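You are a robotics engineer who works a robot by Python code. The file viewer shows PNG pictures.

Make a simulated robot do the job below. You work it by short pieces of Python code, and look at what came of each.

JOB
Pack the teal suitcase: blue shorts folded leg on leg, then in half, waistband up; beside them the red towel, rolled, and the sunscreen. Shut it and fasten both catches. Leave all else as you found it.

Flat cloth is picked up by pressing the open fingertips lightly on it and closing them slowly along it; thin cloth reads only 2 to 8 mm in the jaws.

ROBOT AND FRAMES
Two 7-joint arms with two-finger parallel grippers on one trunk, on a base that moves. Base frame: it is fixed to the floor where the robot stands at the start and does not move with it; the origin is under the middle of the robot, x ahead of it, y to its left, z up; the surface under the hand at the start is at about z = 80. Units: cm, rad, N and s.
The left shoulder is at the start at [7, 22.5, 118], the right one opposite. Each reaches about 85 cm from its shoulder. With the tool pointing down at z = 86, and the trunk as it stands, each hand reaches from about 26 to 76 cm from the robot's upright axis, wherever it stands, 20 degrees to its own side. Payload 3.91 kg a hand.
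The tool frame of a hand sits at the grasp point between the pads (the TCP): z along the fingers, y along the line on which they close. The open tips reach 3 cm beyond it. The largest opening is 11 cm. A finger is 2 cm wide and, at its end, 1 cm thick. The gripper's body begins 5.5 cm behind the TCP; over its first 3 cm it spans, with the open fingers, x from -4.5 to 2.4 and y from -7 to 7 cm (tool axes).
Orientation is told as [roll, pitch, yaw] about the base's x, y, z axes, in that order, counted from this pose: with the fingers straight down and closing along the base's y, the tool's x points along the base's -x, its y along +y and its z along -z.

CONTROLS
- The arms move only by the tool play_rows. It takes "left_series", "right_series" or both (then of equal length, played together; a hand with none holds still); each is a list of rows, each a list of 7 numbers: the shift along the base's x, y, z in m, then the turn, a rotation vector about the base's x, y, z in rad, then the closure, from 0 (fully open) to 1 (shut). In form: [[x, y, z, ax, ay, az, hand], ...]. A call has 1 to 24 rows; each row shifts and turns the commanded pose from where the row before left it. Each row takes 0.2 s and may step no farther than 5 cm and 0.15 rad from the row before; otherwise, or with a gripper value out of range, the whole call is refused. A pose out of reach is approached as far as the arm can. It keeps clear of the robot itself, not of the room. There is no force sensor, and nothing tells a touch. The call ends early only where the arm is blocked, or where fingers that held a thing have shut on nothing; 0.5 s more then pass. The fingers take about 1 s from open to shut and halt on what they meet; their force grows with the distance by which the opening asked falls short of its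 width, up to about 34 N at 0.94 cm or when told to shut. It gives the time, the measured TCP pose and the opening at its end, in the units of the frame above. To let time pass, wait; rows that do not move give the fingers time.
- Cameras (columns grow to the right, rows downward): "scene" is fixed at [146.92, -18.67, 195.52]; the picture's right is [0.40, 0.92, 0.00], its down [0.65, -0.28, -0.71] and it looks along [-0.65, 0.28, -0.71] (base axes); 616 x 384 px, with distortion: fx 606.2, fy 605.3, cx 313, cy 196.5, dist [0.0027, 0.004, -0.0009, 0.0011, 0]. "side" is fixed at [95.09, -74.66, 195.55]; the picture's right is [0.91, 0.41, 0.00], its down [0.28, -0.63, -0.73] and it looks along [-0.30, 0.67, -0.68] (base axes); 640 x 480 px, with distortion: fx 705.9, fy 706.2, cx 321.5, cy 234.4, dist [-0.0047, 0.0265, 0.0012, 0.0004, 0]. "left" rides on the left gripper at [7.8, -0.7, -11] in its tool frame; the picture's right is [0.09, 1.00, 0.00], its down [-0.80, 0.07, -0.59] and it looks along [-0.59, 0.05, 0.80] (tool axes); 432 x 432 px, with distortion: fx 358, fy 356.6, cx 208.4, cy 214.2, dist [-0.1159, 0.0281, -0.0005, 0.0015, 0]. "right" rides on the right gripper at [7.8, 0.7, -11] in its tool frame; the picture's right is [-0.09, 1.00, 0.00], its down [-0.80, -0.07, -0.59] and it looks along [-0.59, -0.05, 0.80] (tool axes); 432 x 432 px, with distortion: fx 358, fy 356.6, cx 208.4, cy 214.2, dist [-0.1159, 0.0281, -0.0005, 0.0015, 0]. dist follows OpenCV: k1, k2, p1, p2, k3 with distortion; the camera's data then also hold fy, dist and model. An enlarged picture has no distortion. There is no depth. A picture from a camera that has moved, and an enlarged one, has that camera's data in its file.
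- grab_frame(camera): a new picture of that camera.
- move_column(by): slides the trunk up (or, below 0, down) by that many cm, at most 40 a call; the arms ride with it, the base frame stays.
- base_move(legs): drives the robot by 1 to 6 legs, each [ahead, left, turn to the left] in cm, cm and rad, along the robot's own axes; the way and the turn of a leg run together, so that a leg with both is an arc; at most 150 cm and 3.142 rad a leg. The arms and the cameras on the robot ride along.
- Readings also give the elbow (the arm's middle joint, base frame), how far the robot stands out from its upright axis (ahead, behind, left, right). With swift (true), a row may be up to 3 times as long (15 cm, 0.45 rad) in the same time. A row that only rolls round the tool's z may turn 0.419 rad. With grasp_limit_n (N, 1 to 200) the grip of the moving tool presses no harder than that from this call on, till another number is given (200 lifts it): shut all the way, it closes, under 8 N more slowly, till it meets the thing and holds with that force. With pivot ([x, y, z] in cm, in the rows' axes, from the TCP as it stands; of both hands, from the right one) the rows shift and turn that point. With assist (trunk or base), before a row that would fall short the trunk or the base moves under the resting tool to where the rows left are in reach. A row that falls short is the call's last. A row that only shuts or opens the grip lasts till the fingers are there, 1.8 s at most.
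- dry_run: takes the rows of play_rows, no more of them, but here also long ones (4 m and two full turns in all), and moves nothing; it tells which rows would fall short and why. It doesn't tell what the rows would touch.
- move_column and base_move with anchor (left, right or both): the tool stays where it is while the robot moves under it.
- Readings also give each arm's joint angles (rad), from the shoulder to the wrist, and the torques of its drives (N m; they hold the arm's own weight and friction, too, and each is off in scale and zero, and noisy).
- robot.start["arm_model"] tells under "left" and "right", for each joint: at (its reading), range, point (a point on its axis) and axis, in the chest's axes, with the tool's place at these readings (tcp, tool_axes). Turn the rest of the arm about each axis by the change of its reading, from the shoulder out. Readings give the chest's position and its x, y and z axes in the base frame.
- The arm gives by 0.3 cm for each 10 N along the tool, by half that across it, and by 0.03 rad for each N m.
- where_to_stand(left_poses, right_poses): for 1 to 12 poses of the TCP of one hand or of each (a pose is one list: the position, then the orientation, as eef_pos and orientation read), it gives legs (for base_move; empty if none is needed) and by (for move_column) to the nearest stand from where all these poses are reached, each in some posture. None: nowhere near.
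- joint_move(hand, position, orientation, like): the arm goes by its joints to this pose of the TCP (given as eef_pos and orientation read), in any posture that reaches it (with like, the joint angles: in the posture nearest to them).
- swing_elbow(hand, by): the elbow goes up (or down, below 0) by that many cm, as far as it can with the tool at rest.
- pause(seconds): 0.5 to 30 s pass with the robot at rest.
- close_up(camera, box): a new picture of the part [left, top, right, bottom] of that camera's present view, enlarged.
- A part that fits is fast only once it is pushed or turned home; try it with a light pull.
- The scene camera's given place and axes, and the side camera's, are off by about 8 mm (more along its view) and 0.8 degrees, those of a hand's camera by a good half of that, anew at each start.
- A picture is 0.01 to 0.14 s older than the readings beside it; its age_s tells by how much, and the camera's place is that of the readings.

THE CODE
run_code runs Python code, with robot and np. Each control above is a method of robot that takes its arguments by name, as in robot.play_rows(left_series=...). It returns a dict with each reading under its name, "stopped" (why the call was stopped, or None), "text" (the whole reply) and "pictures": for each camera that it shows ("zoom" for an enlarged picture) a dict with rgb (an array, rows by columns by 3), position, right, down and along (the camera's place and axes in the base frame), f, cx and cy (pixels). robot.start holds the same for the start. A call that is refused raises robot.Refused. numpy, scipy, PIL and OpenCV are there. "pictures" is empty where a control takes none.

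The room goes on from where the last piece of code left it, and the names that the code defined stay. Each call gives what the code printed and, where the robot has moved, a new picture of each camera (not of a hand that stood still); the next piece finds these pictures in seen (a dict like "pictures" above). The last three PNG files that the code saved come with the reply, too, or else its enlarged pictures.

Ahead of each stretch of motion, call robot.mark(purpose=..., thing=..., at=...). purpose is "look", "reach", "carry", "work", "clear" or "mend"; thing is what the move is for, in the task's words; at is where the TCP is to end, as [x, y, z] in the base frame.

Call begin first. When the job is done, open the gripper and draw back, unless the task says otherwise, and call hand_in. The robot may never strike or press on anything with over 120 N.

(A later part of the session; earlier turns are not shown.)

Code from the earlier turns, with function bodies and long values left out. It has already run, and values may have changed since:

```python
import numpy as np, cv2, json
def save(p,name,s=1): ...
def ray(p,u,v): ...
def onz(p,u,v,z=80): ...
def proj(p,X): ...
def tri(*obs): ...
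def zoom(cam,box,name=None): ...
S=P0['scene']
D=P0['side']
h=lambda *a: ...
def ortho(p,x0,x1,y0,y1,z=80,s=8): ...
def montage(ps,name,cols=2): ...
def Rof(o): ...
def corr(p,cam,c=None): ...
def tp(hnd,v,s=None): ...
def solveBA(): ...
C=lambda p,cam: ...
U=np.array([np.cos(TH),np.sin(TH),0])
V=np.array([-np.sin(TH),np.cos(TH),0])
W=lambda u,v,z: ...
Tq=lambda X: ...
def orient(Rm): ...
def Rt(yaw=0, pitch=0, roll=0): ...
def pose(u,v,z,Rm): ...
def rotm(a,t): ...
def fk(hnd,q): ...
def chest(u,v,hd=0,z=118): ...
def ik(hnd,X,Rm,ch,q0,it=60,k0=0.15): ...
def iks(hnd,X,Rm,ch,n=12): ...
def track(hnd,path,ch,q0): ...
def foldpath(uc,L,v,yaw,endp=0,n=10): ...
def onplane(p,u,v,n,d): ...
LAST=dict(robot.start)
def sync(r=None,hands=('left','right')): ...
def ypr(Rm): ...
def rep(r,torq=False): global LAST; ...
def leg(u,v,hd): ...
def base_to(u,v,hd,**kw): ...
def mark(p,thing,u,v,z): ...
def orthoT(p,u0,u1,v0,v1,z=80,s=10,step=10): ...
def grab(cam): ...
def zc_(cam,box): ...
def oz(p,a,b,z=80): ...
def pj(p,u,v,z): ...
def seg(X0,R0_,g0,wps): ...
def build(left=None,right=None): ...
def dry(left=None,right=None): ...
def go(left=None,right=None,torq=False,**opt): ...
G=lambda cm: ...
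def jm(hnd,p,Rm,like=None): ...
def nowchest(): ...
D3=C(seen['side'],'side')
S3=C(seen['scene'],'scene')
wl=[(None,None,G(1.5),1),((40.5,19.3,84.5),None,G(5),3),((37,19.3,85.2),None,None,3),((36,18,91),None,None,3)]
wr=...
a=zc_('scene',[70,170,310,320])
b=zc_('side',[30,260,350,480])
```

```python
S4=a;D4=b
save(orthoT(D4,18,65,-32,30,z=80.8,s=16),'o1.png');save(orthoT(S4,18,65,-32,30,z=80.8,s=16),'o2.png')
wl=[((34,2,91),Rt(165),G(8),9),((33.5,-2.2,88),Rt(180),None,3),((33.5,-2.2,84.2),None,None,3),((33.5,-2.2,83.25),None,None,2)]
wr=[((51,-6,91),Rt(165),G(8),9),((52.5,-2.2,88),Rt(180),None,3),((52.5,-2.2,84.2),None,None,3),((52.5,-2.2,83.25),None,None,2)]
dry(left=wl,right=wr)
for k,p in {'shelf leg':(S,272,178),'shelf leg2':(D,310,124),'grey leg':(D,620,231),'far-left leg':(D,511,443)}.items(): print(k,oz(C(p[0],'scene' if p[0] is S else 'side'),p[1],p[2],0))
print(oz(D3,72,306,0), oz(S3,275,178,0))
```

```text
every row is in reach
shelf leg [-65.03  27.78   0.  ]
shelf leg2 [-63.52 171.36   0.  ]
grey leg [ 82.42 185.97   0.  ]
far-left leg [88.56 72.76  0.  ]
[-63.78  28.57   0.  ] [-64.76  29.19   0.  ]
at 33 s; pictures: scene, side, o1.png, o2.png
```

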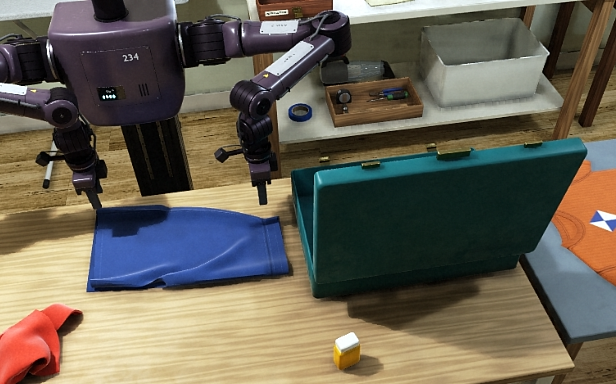

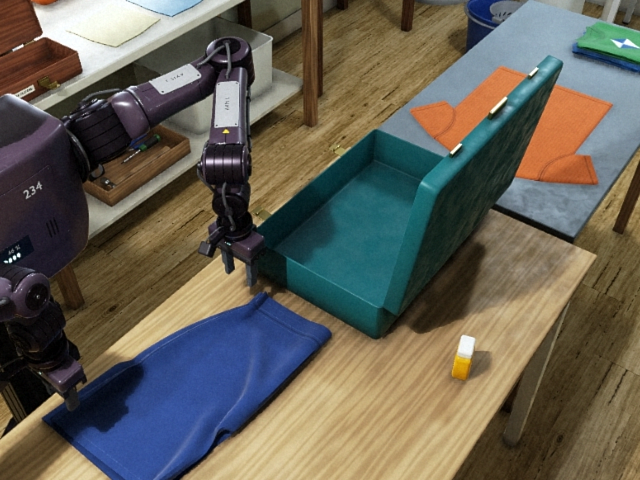

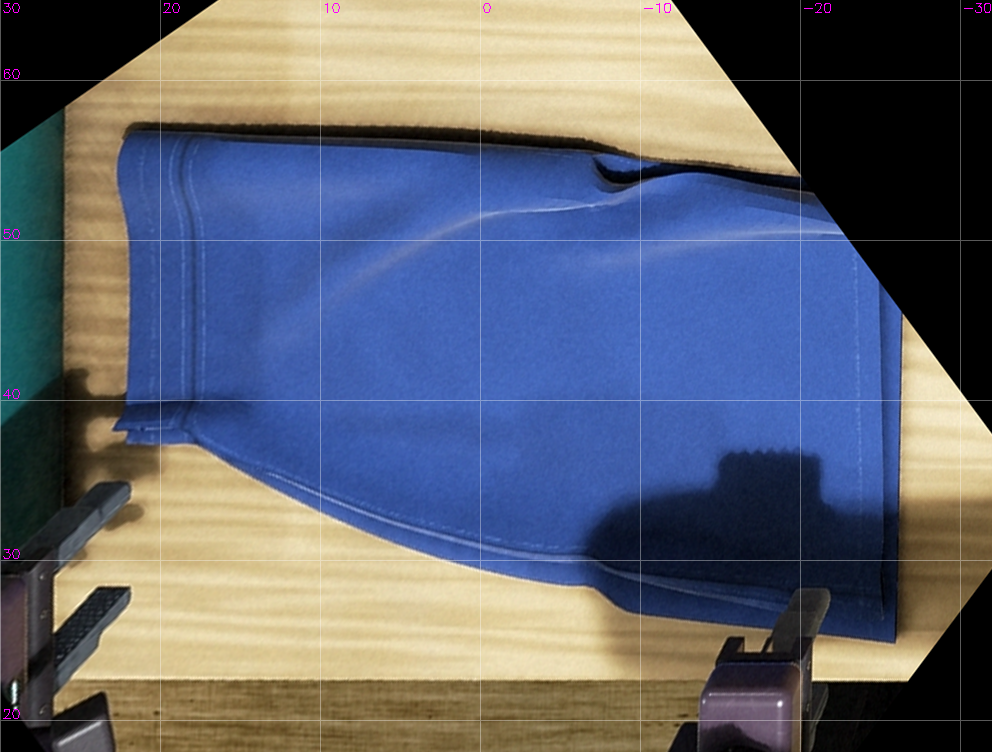

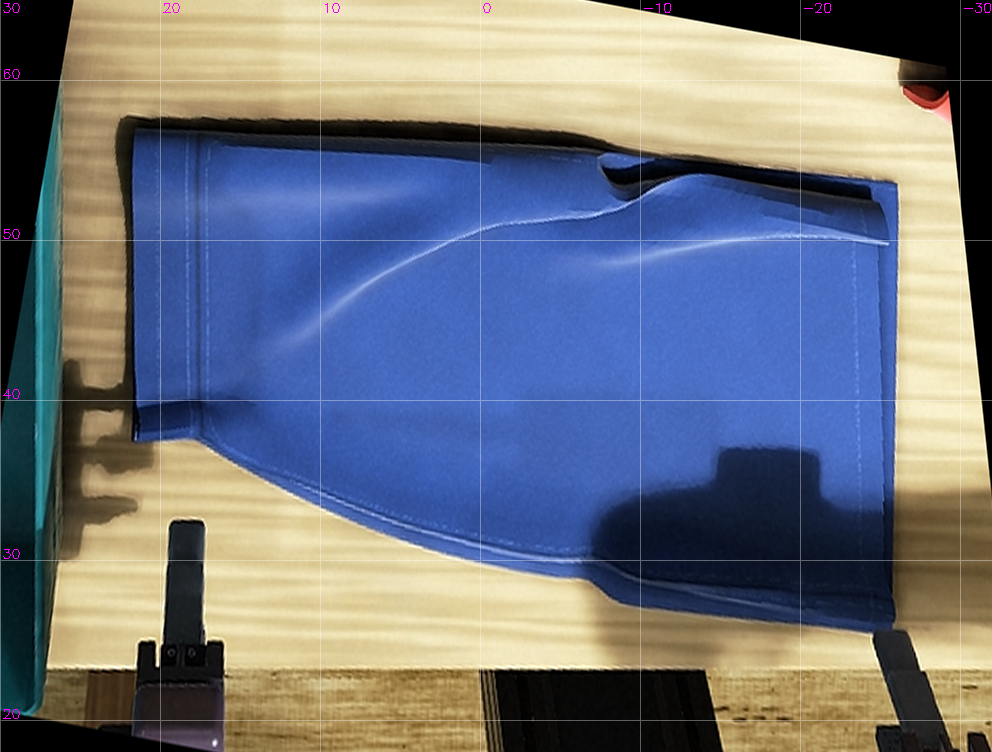

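```python
wl=[((34,2,91),Rt(165),G(8),9),((33.5,-2.2,88),Rt(180),None,3),((33.5,-2.2,84.3),None,None,3),((33.5,-2.2,83.3),None,None,2)]
wr=[((52,-6,91),Rt(165),G(8),9),((53.2,-2.2,88),Rt(180),None,3),((53.2,-2.2,84.3),None,None,3),((53.2,-2.2,83.3),None,None,2)]
mark('reach','blue shorts',53.2,-2.2,83.3)
r=go(left=wl,right=wr,torq=True)
```

```text
L uvz [33.57 -2.19 83.45] ypr [179.7   0.1   0.2] gap 8.0 err [0.07 0.01 0.15] q [ 1.74  0.51 -2.06  2.25 -1.16 -0.14  0.11] elb [ 37.  23. 122.]
   tq [11.13, 0.41, 7.2, 0.34, 0.1, 0.31, 0.01]
R uvz [53.36 -2.15 83.52] ypr [-180.    -0.    -0.1] gap 7.94 err [0.16 0.05 0.22] q [ 1.71 -0.27 -2.15  1.04 -1.09  0.41 -0.2 ] elb [ 38. -25. 121.]
   tq [13.21, 0.75, 3.95, -2.74, 0.45, -0.15, 0.01]
t 37.0 base [  2.97 -12.04] -0.2 chest z 118.03
at 37 s; pictures: scene, right, left, side
```

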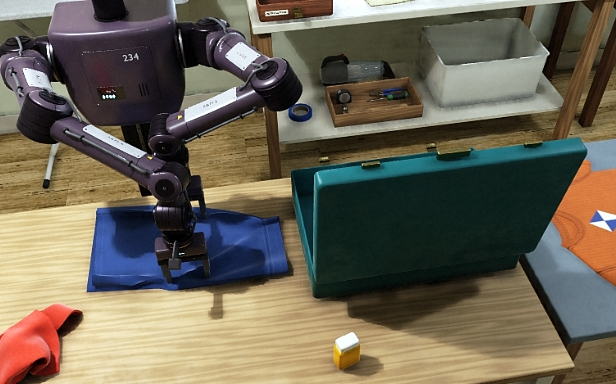

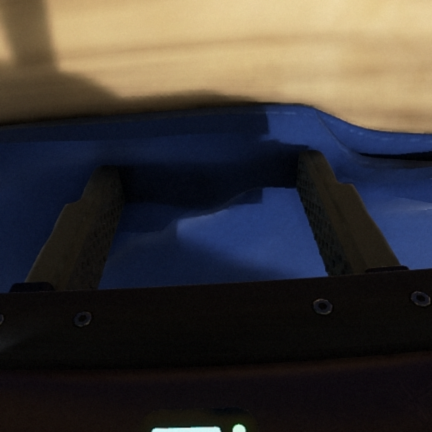

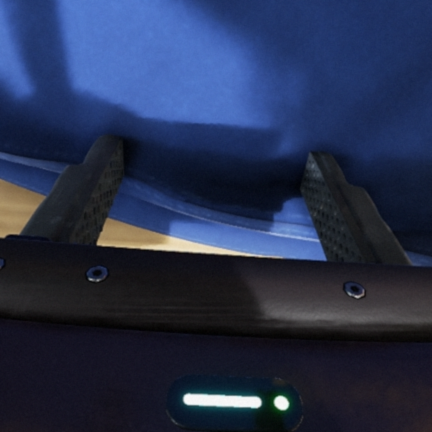

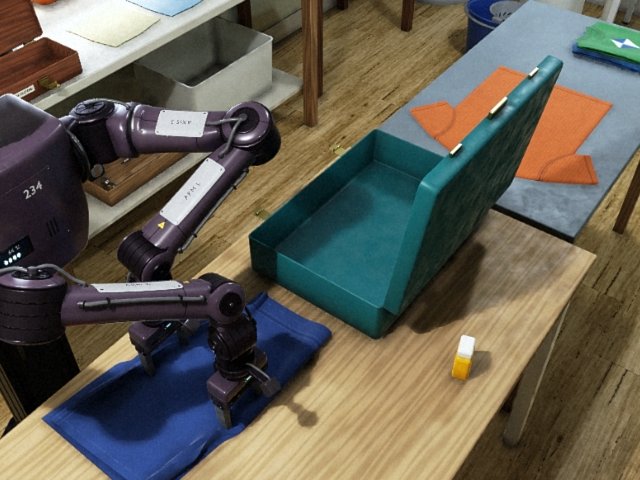

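```python
mark('work','blue shorts',53.2,-2.2,83.2)
r=go(left=[((33.5,-2.2,83.15),None,G(7.5),1),(None,None,G(1),10),(None,None,1,1),(None,None,1,2)],
     right=[((53.2,-2.2,83.2),None,G(7.5),1),(None,None,G(1),10),(None,None,1,1),(None,None,1,2)],torq=True)
a=zc_('scene',[70,170,310,320]);b=zc_('side',[30,260,350,480])
save(a,'a.png',2);save(b,'b.png',2)
```

```text
L uvz [33.65 -2.33 83.42] ypr [179.9  -0.1  -0.1] gap 1.24 err [ 0.15 -0.13  0.27] q [ 1.73  0.51 -2.06  2.25 -1.16 -0.14  0.1 ] elb [ 37.  24. 122.]
   tq [10.42, 0.8, 5.66, 0.81, -0.34, 0.04, -0.12]
R uvz [53.2  -2.1  83.51] ypr [-179.8    0.2    0.2] gap 0.9 err [-0.    0.1   0.31] q [ 1.71 -0.27 -2.15  1.05 -1.08  0.41 -0.2 ] elb [ 38. -25. 121.]
   tq [14.15, 2.91, 3.11, -3.52, 0.12, -0.88, -0.08]
t 42.1 base [  2.97 -12.04] -0.2 chest z 118.01
at 42 s; pictures: scene, right, left, side, a.png, b.png
```

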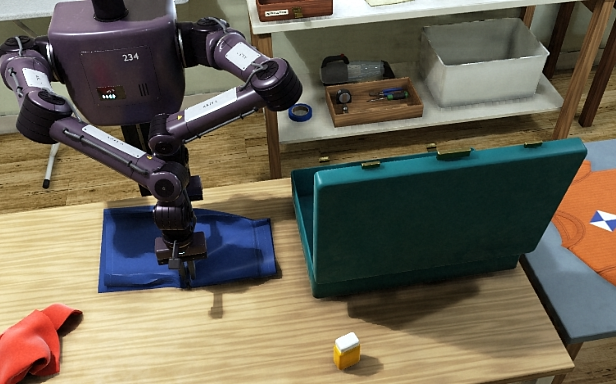

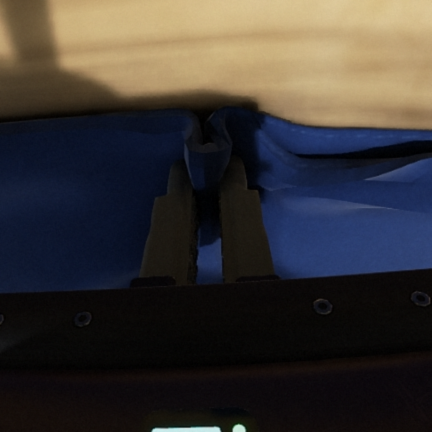

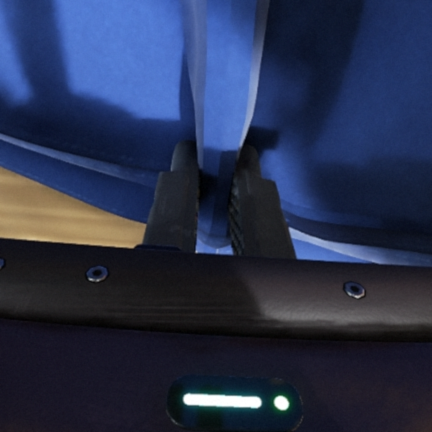

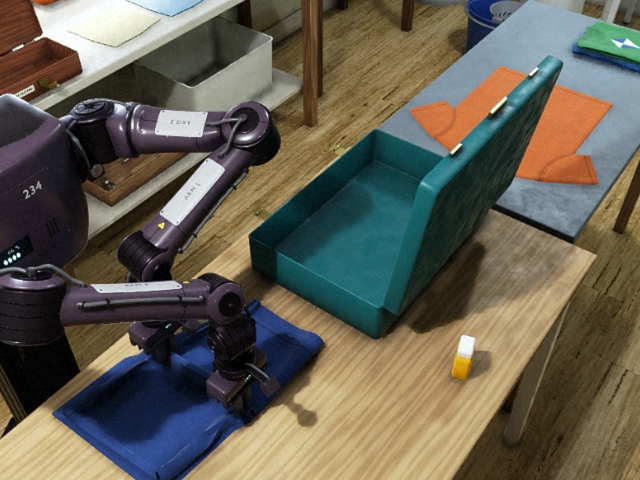

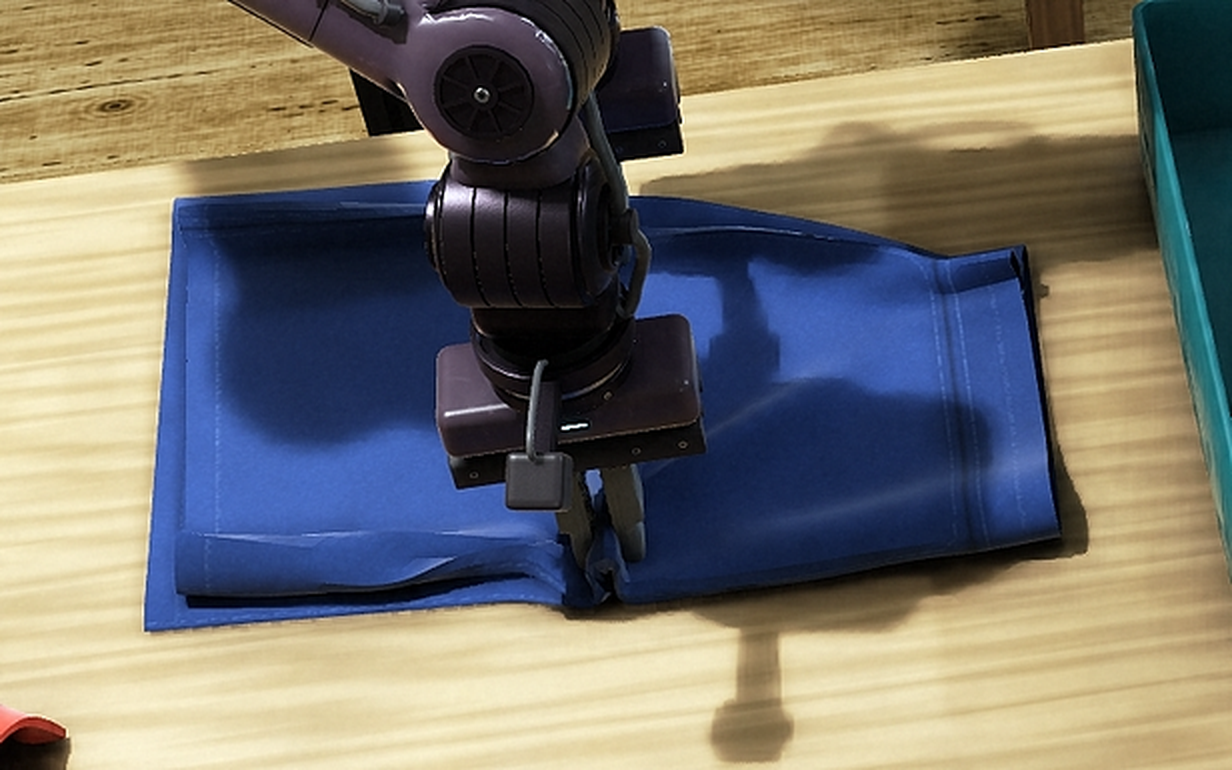

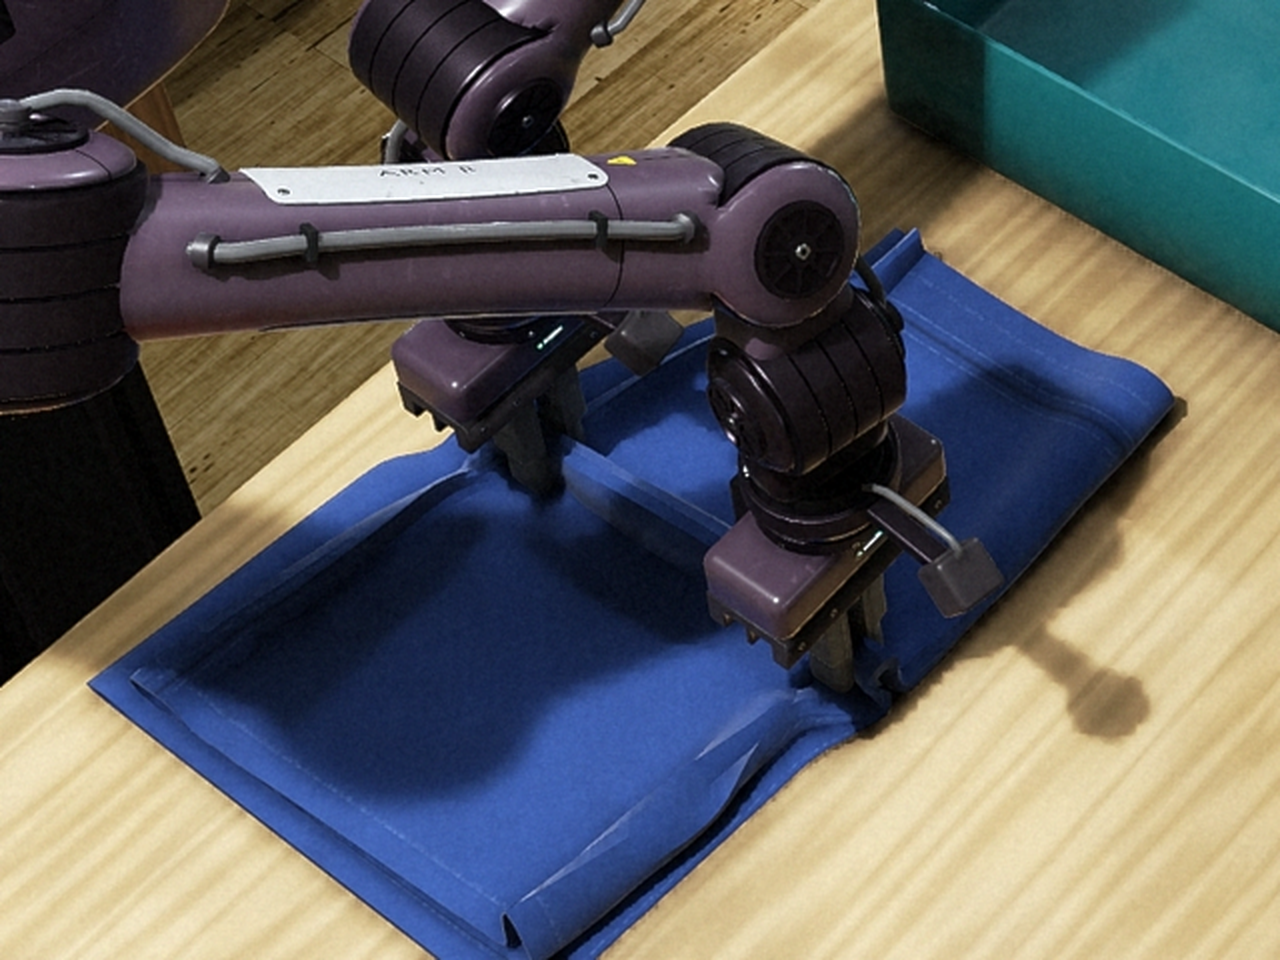

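```python
mark('work','blue shorts',53.2,-2.2,93)
wl=[((33.5,-2.2,85),None,None,2),((33.5,-2.2,93),None,None,5)];wr=[((53.2,-2.2,85),None,None,2),((53.2,-2.2,93),None,None,5)]
dry(left=wl,right=wr)
r=go(left=wl,right=wr)
a=zc_('scene',[70,170,310,320]);b=zc_('side',[30,260,350,480])
save(a,'a.png',2);save(b,'b.png',2)
```

```text
every row is in reach
L uvz [33.65 -2.18 93.05] ypr [179.8   0.   -0. ] gap 1.24 err [0.15 0.02 0.05] q [ 2.01  0.56 -1.92  2.38 -1.23  0.17  0.21] elb [ 34.  25. 129.]
R uvz [53.33 -2.16 92.94] ypr [-179.9    0.2    0.1] gap 0.81 err [ 0.13  0.04 -0.06] q [ 1.9  -0.21 -2.03  1.14 -1.21  0.51 -0.2 ] elb [ 37. -26. 126.]
t 43.9 base [  2.97 -12.04] -0.2 chest z 117.98
at 44 s; pictures: scene, right, left, side, a.png, b.png
```

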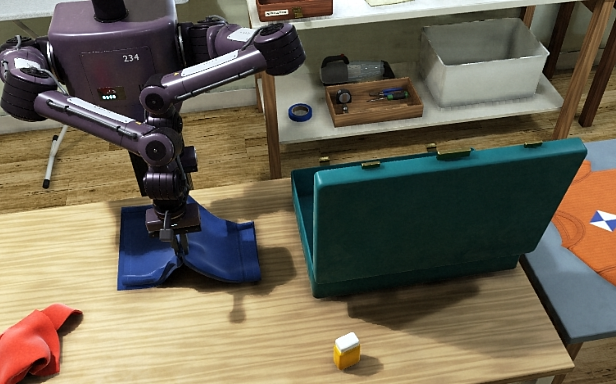

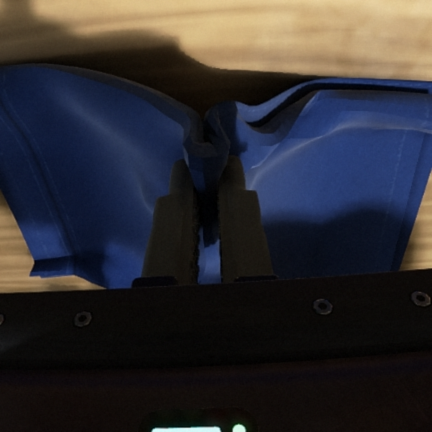

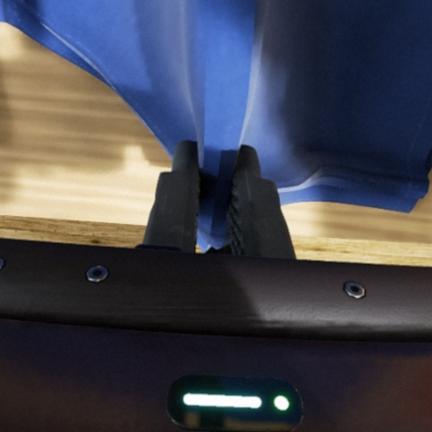

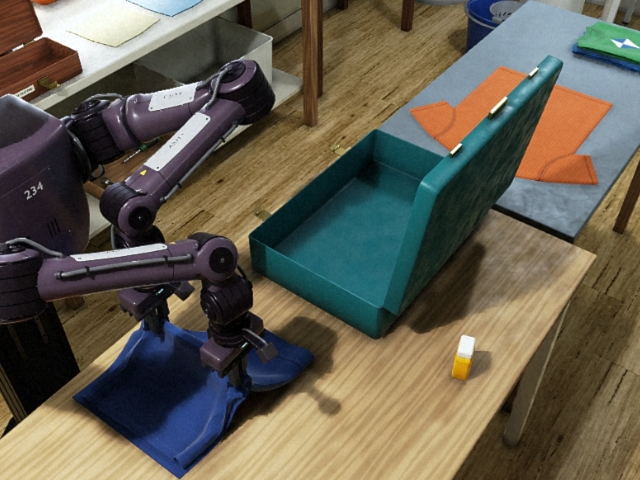

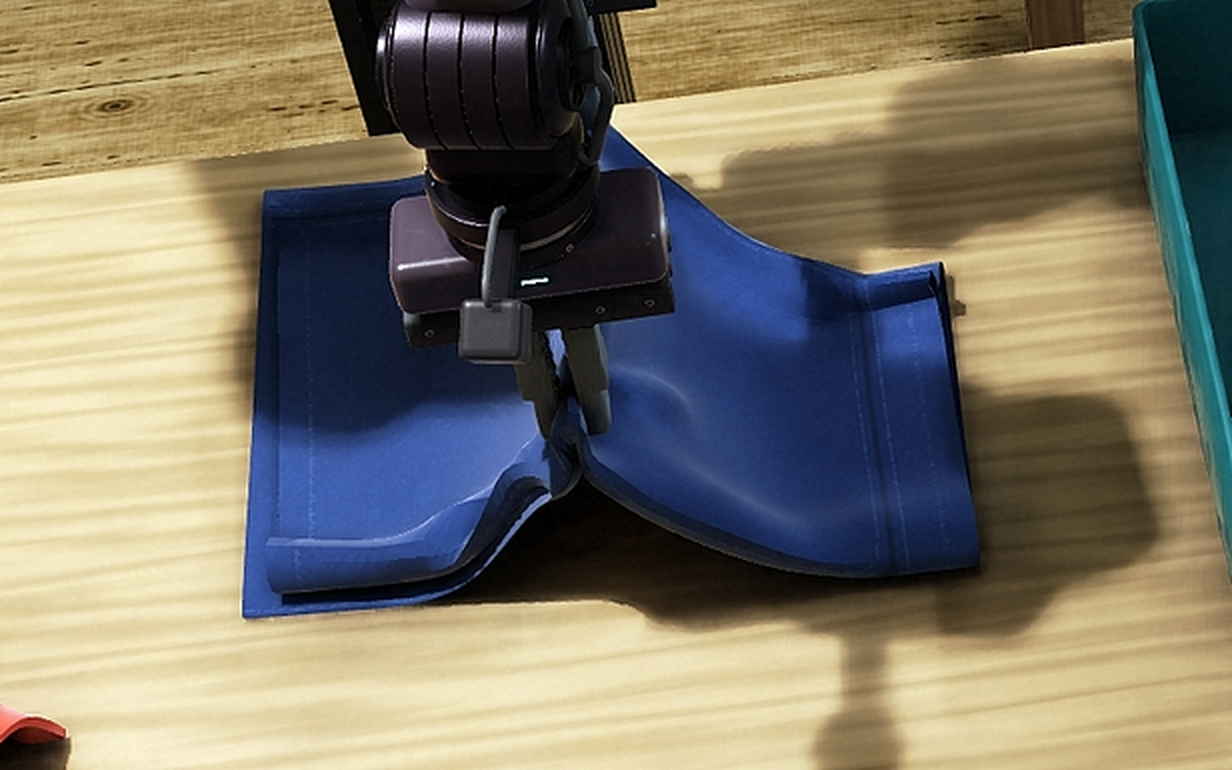

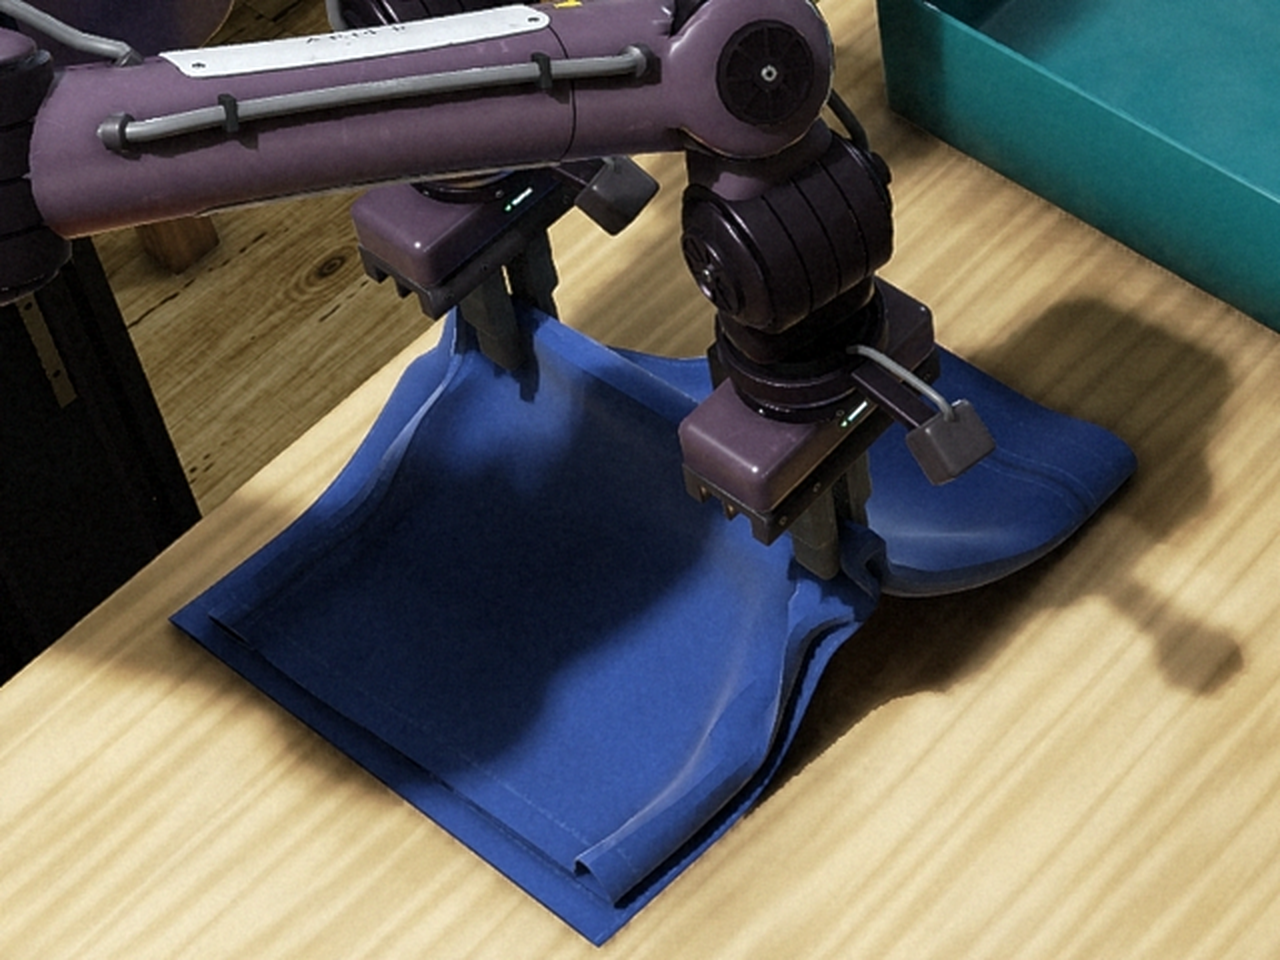

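```python
mark('carry','blue shorts',53.2,-2.2,117)
r=robot.move_column(by=24);sync(r);rep(r)
def pair(c0,c1,a0,a1,half,n,y0):
    wl=[];wr=[]
    for i in range(1,n+1):
        s=i/n;s=s*s*(3-2*s)*.6+.4*s
        c=np.array(c0)+(np.array(c1)-np.array(c0))*s;an=a0+(a1-a0)*s
        d=np.array([np.cos(np.radians(an)),np.sin(np.radians(an)),0])*half
        wl.append((c-d,Rt(y0+an-a0),None,1));wr.append((c+d,Rt(y0+an-a0),None,1))
    return wl,wr
wl,wr=pair((43.4,-2.2,117),(47,-3,119),0,-90,9.85,14,180)
dry(left=wl,right=wr)
```

```text
L uvz [ 33.69  -2.14 116.91] ypr [179.8   0.1   0.1] gap 1.21 err [0. 0. 0.] q [ 2.    0.56 -1.92  2.38 -1.24  0.17  0.21] elb [ 34.  25. 152.]
R uvz [ 53.37  -2.12 116.76] ypr [-179.9    0.2   -0. ] gap 0.81 err [0. 0. 0.] q [ 1.9  -0.21 -2.04  1.15 -1.2   0.51 -0.2 ] elb [ 37. -26. 150.]
t 47.6 base [  2.97 -12.04] -0.2 chest z 142.06
every row is in reach
at 48 s; pictures: scene, right, left, side
```

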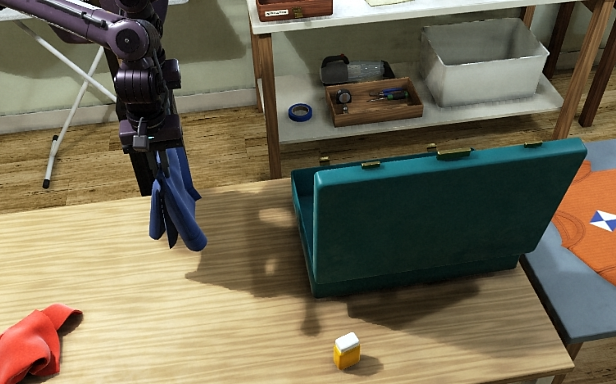

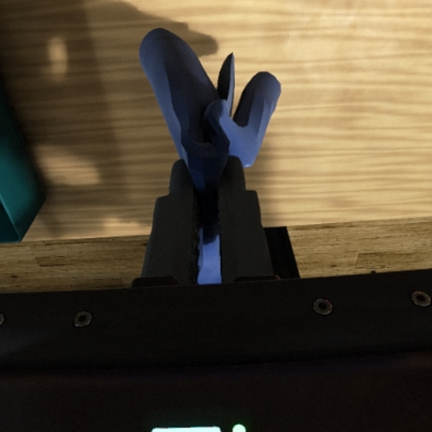

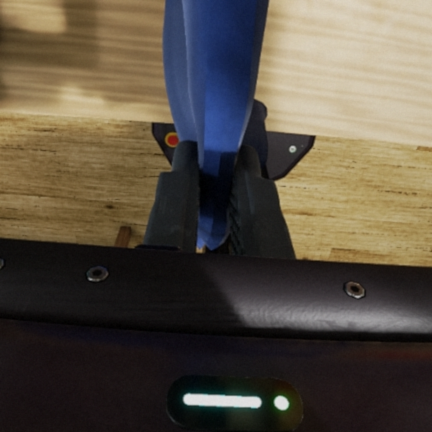

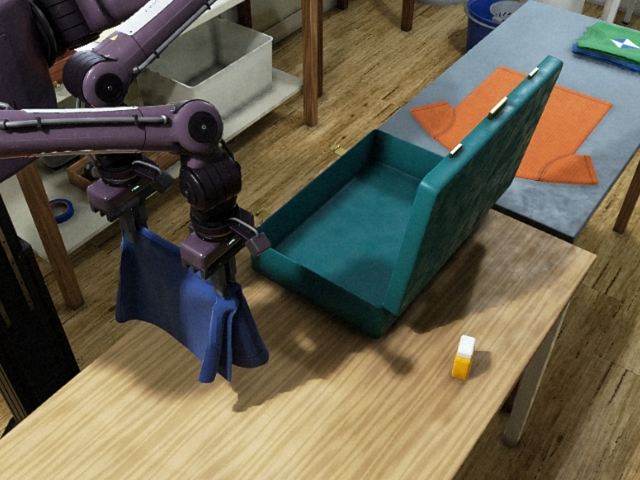

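```python
a=zc_('scene',[110,130,250,270]);b=zc_('side',[90,210,300,400]);CS=zc_('side',[230,110,470,350])
montage([a,b],'m.png');save(CS,'a.png',2)
save(orthoT(CS,25,70,22,82,z=90.5,s=16),'o1.png')
```

```text
at 50 s; pictures: m.png, a.png, o1.png
```

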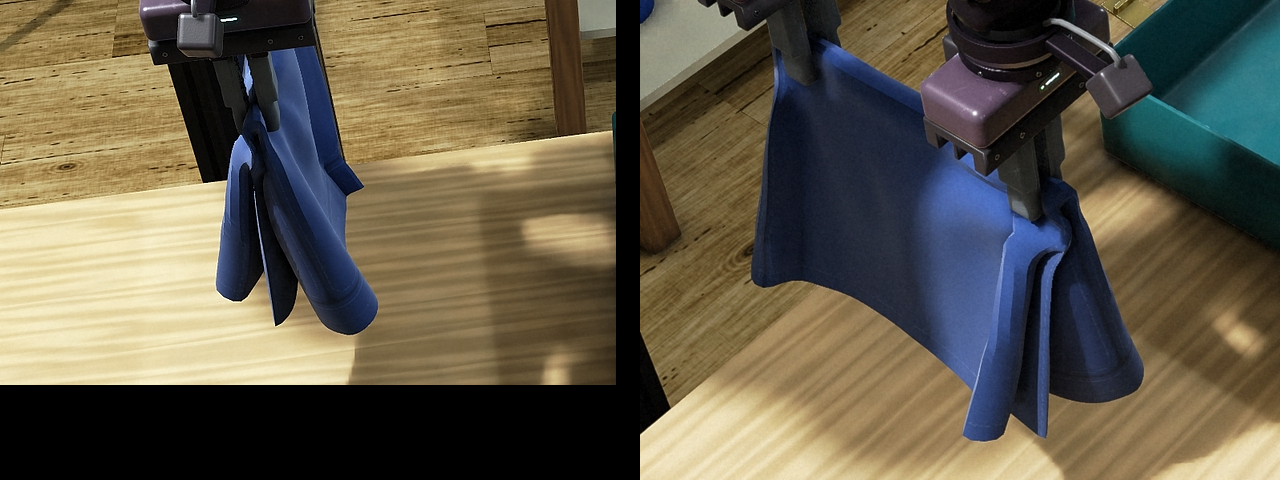

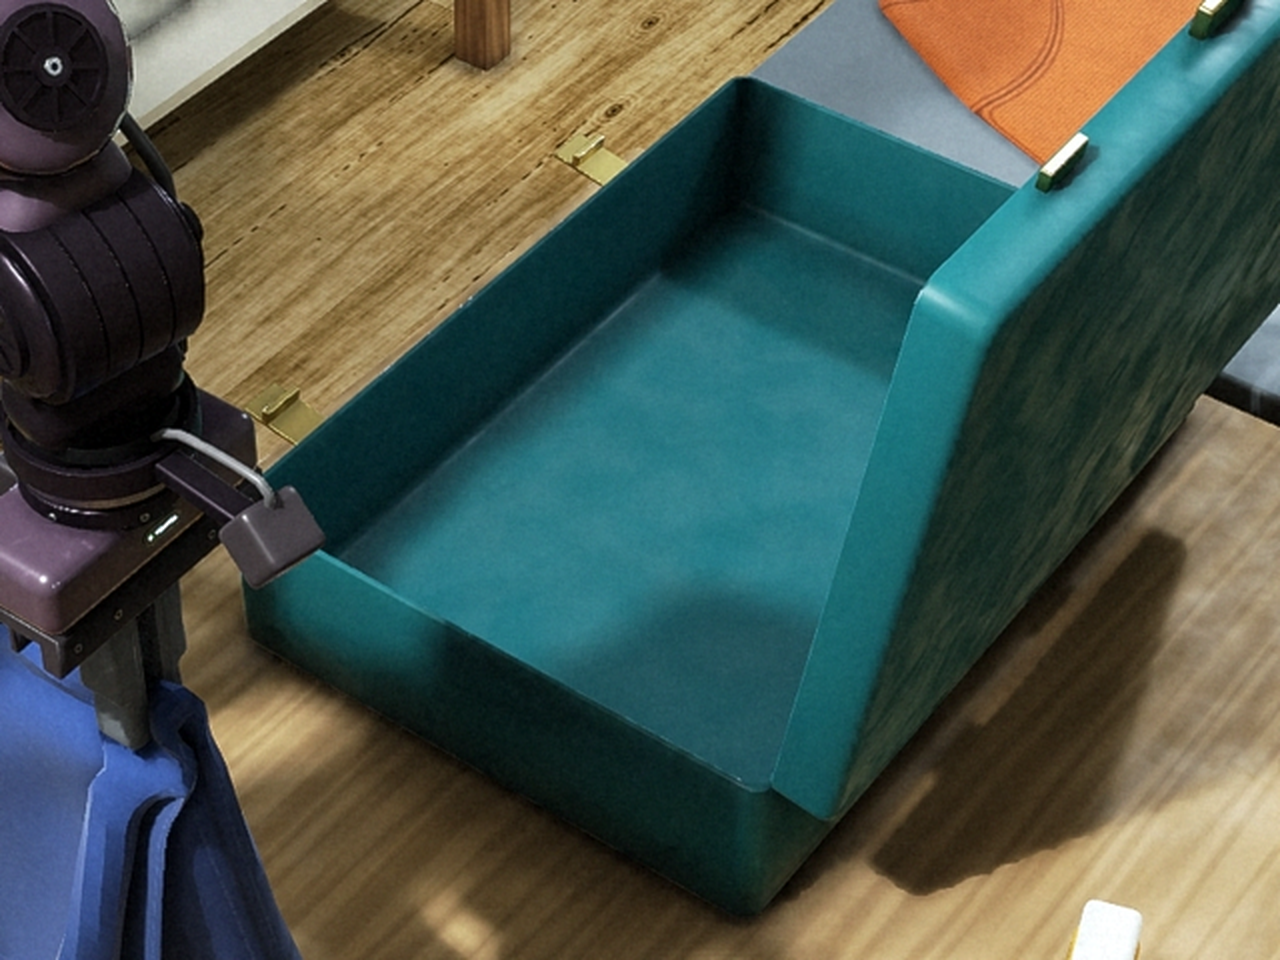

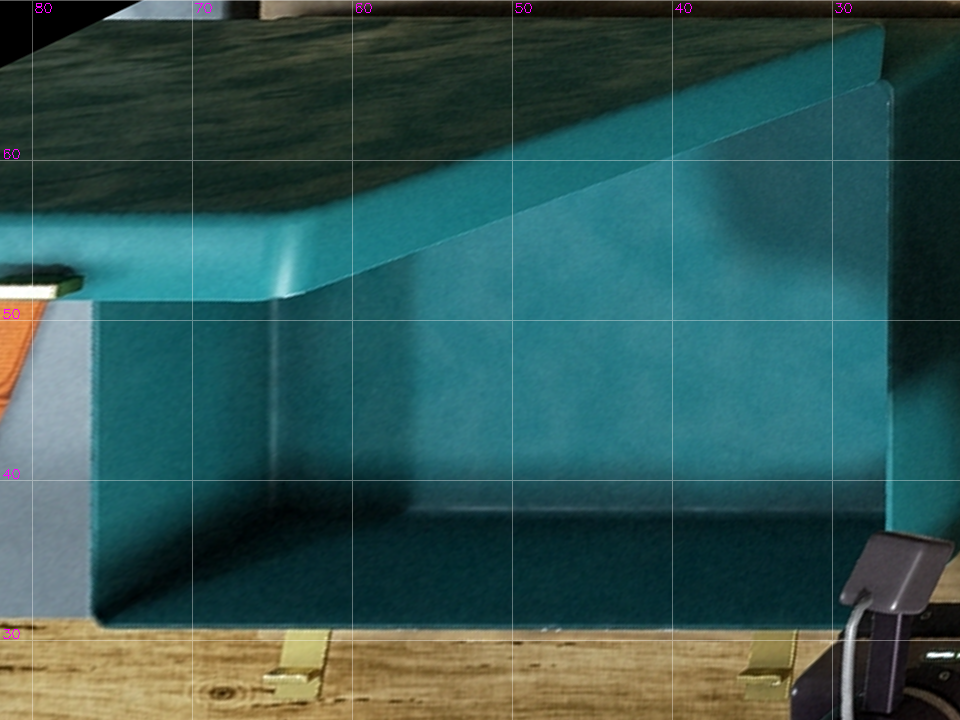

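```python
print(Tq(tri((a,277,325),(b,406,437))[0]),Tq(tri((a,235,301),(b,345,440))[0]),Tq(tri((a,362,333),(b,485,392))[0]))
print('hem outer corner',Tq(onplane(b,120,285,V,-4)),Tq(onplane(b,120,285,V,-6)))
print('lid top rim',Tq(onplane(CS,459,147,V,26.5)),'lid top back',Tq(onplane(CS,492,168,V,26.5)),'lid low rim',Tq(onplane(CS,387,393,V,26.5)),'lid low back',Tq(onplane(CS,414,410,V,26.5)))
```

```text
[53.82 -4.8  92.3 ] [51.32 -8.   93.33] [55.14  1.92 91.24]
hem outer corner [21.58 -4.   84.42] [25.2  -6.   89.02]
lid top rim [ 70.04  26.5  124.25] lid top back [ 73.12  26.5  123.61] lid low rim [65.6  26.5  91.35] lid low back [68.7  26.5  91.01]
at 50 s; pictures: none, as the robot has not moved
```

```python
wl,wr=pair((43.5,-2.15,116.9),(50,-7.7,121.5),0,-90,9.85,15,180)
dry(left=wl,right=wr)
mark('carry','blue shorts',50,-17.5,121.5)
r=go(left=wl,right=wr)
mark('carry','blue shorts',50,32.5,121.5)
r=base_to(3,38,0)
```

```text
every row is in reach
L uvz [ 49.91   2.07 121.62] ypr [90.3 -0.3 -0.1] gap 0.4 err [-0.09 -0.08  0.12] q [ 2.17  0.55 -2.13  1.87 -1.21  0.41 -1.88] elb [ 32.  25. 156.]
R uvz [ 49.94 -17.64 121.72] ypr [90.   0.1 -0.2] gap 0.71 err [-0.06 -0.09  0.22] q [ 2.09  0.32 -2.01  1.74 -1.23  0.43  1.38] elb [ 35. -42. 156.]
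t 55.1 base [  2.97 -12.04] -0.2 chest z 141.98
L uvz [ 49.45  52.64 121.57] ypr [90.9 -0.3  0. ] gap 0.4 err [0. 0. 0.] q [ 2.17  0.55 -2.13  1.87 -1.21  0.41 -1.88] elb [ 32.  75. 156.]
R uvz [ 49.77  32.88 121.71] ypr [90.6  0.1 -0.1] gap 0.71 err [0. 0. 0.] q [ 2.09  0.32 -2.01  1.74 -1.23  0.43  1.38] elb [ 35.   8. 156.]
t 58.6 base [ 2.31 38.25] 0.5 chest z 141.98
at 59 s; pictures: scene, right, left, side
```

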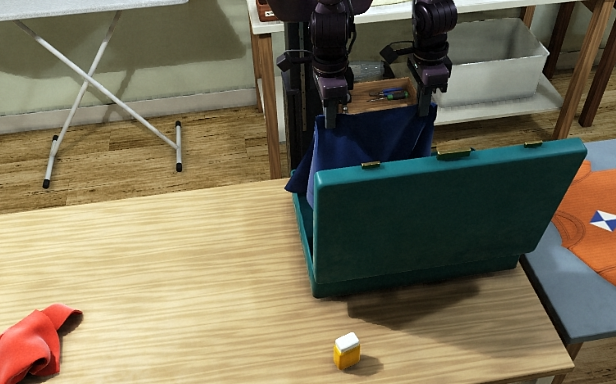

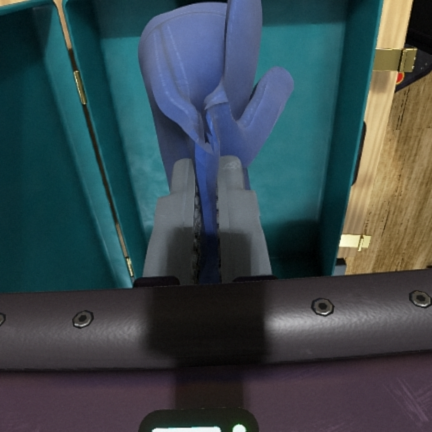

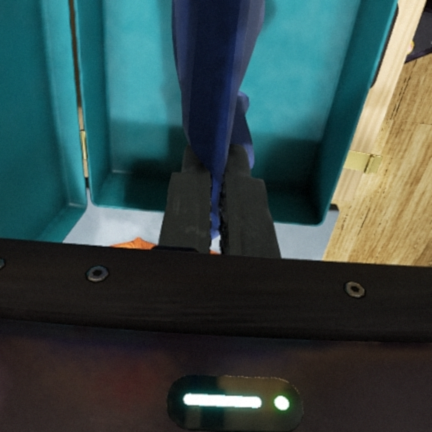

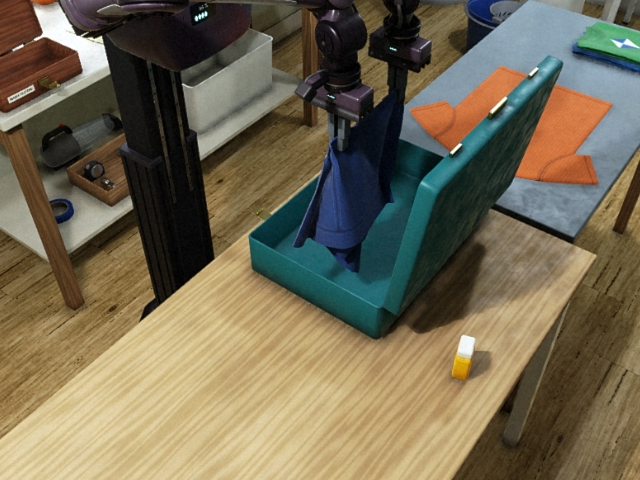

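```python
a=zc_('scene',[260,70,470,230]);b=zc_('side',[250,70,450,290]);c=zc_('right',[60,0,400,290]);d=zc_('left',[60,0,400,270])
save(a,'a.png',2);save(b,'b.png',2);montage([c,d],'m.png')
print(LAST['text'])
```

```text
time_s: 58.6
left_eef_pos: [59.74, 40.59, 121.57]
left_orientation: [-0.005, 0.0, 1.367]
left_finger_gap: 0.4
left_joint angles: [2.168, 0.55, -2.128, 1.871, -1.208, 0.405, -1.88]
left_joint torques: [14.91, 0.43, 9.41, -3.59, -0.13, -0.08, -0.1]
left_elbow: [47.4, 66.6, 156.0]
right_eef_pos: [55.74, 21.23, 121.71]
right_orientation: [0.002, 0.002, 1.361]
right_finger_gap: 0.71
right_joint angles: [2.089, 0.323, -2.012, 1.74, -1.229, 0.435, 1.382]
right_joint torques: [15.87, 1.08, 7.85, -3.93, -0.22, 0.08, 0.11]
right_elbow: [36.4, 0.3, 155.6]
trunk travel left (down, up): [-91.5, 2.5]
robot x, y, heading: [10.6, 36.82, -0.212]
stands out: [53.0, 26.0, 44.0, 38.0]
chest position: [11.47, 36.5, 141.98]
chest axes: [[0.9777, -0.21, -0.0047], [0.21, 0.9777, 0.0013], [0.0043, -0.0022, 1.0]]
at 61 s; pictures: a.png, b.png, m.png
```

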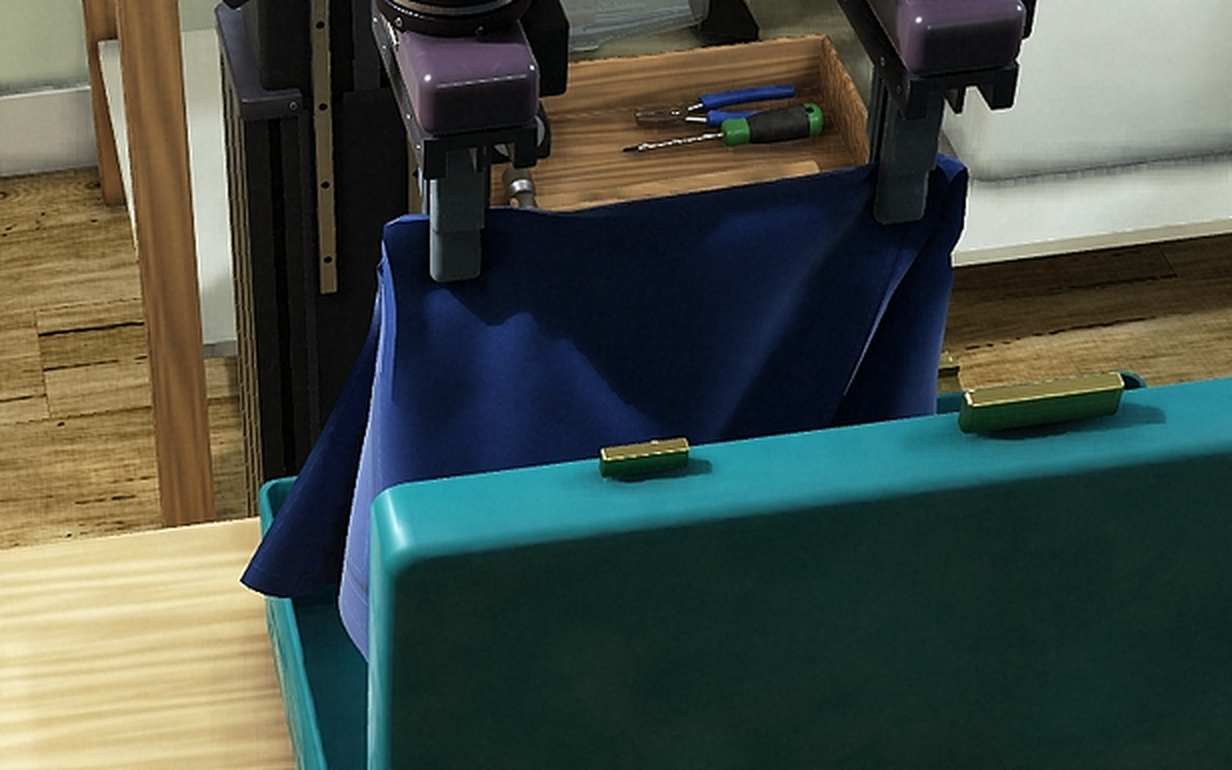

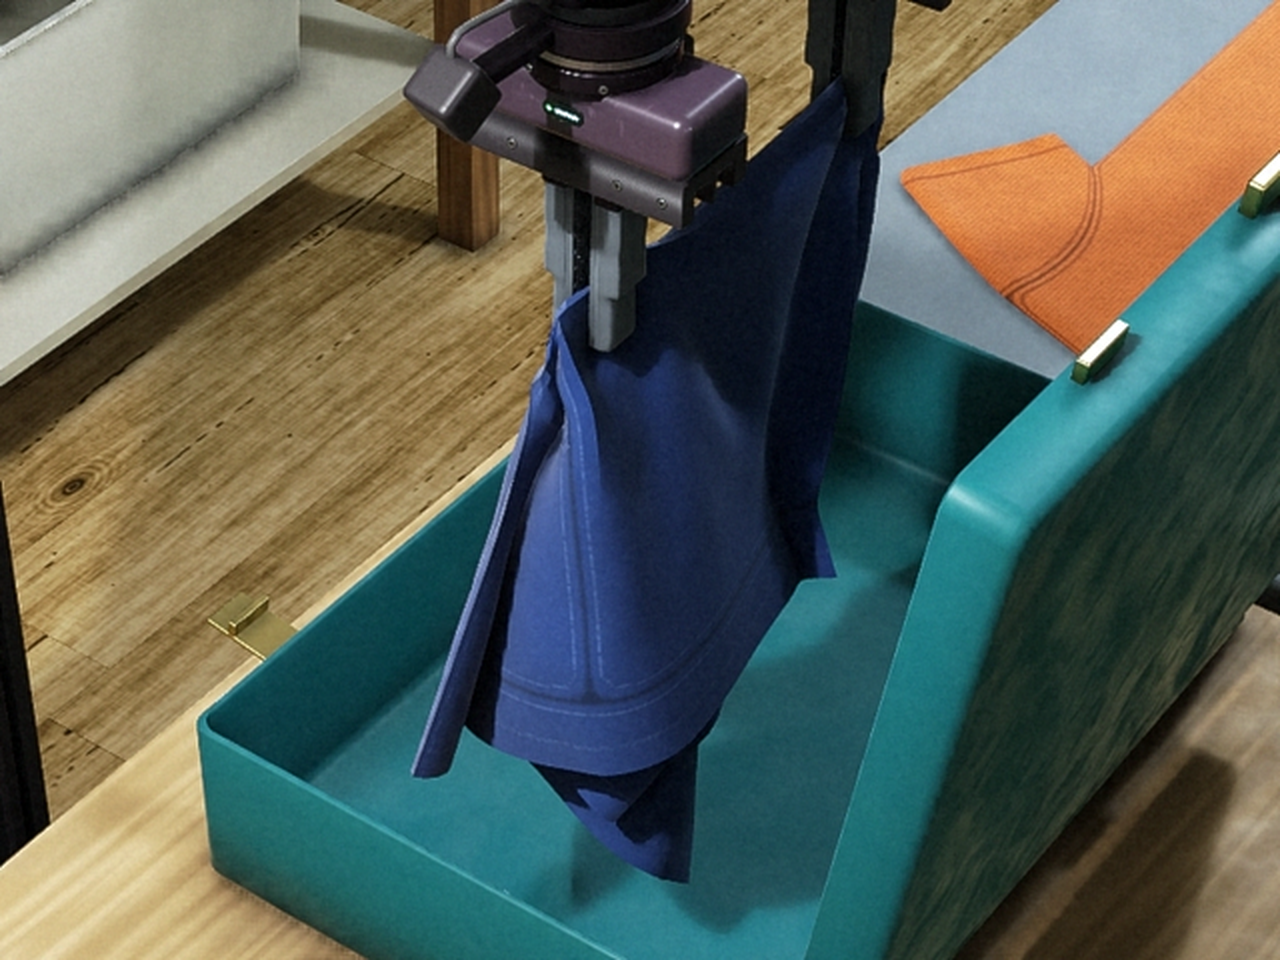

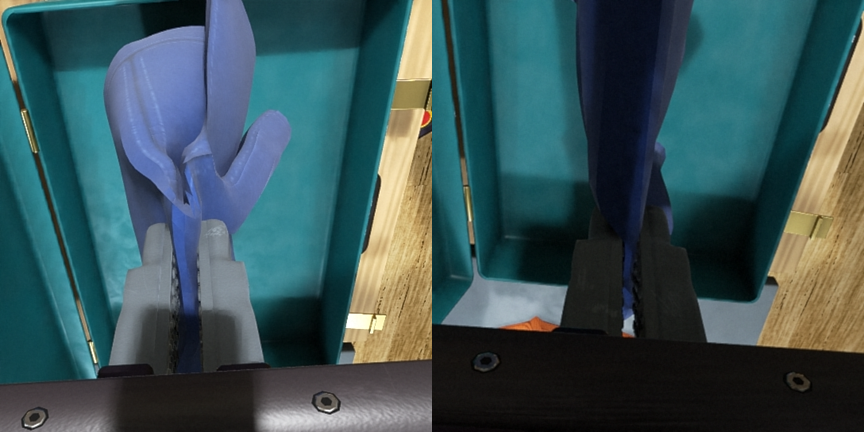

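```python
print('low corner',[Tq(onplane(b,345,440,U,uu)) for uu in (48,51,54)])
mark('mend','blue shorts',52,32.9,125.5)
wl=[((53,52.6,125.5),Rt(90),None,4)];wr=[((53,33.1,125.5),Rt(90),None,4)]
dry(left=wl,right=wr)
r=go(left=wl,right=wr)
mark('mend','blue shorts',56,-11,125.5)
r=robot.base_move(legs=[leg(3.5,8,0),[8,-13.5,0]]);sync(r);rep(r)
```

```text
low corner [array([48.  , 46.07, 73.42]), array([51.  , 41.24, 79.41]), array([54.  , 36.41, 85.41])]
every row is in reach
L uvz [ 52.95  52.87 125.49] ypr [90.2 -0.1 -0.2] gap 0.4 err [-0.05  0.27 -0.01] q [ 2.21  0.48 -2.13  1.7  -1.26  0.52 -2.  ] elb [ 32.  73. 158.]
R uvz [ 53.01  33.39 125.57] ypr [90.2  0.1 -0.2] gap 0.71 err [0.01 0.29 0.07] q [ 2.18  0.25 -2.07  1.59 -1.23  0.58  1.3 ] elb [ 35.  10. 158.]
t 62.5 base [ 2.31 38.27] 0.5 chest z 141.96
L uvz [ 62.42   9.21 125.45] ypr [89.7  0.  -0.1] gap 0.4 err [0. 0. 0.] q [ 2.21  0.48 -2.13  1.7  -1.26  0.52 -2.  ] elb [ 41.  30. 158.]
R uvz [ 62.31 -10.31 125.47] ypr [89.5  0.  -0.1] gap 0.71 err [0. 0. 0.] q [ 2.18  0.25 -2.07  1.6  -1.23  0.57  1.31] elb [ 44. -33. 158.]
t 66.3 base [11.79 -4.81] -0.0 chest z 141.96
at 66 s; pictures: scene, right, left, side
```

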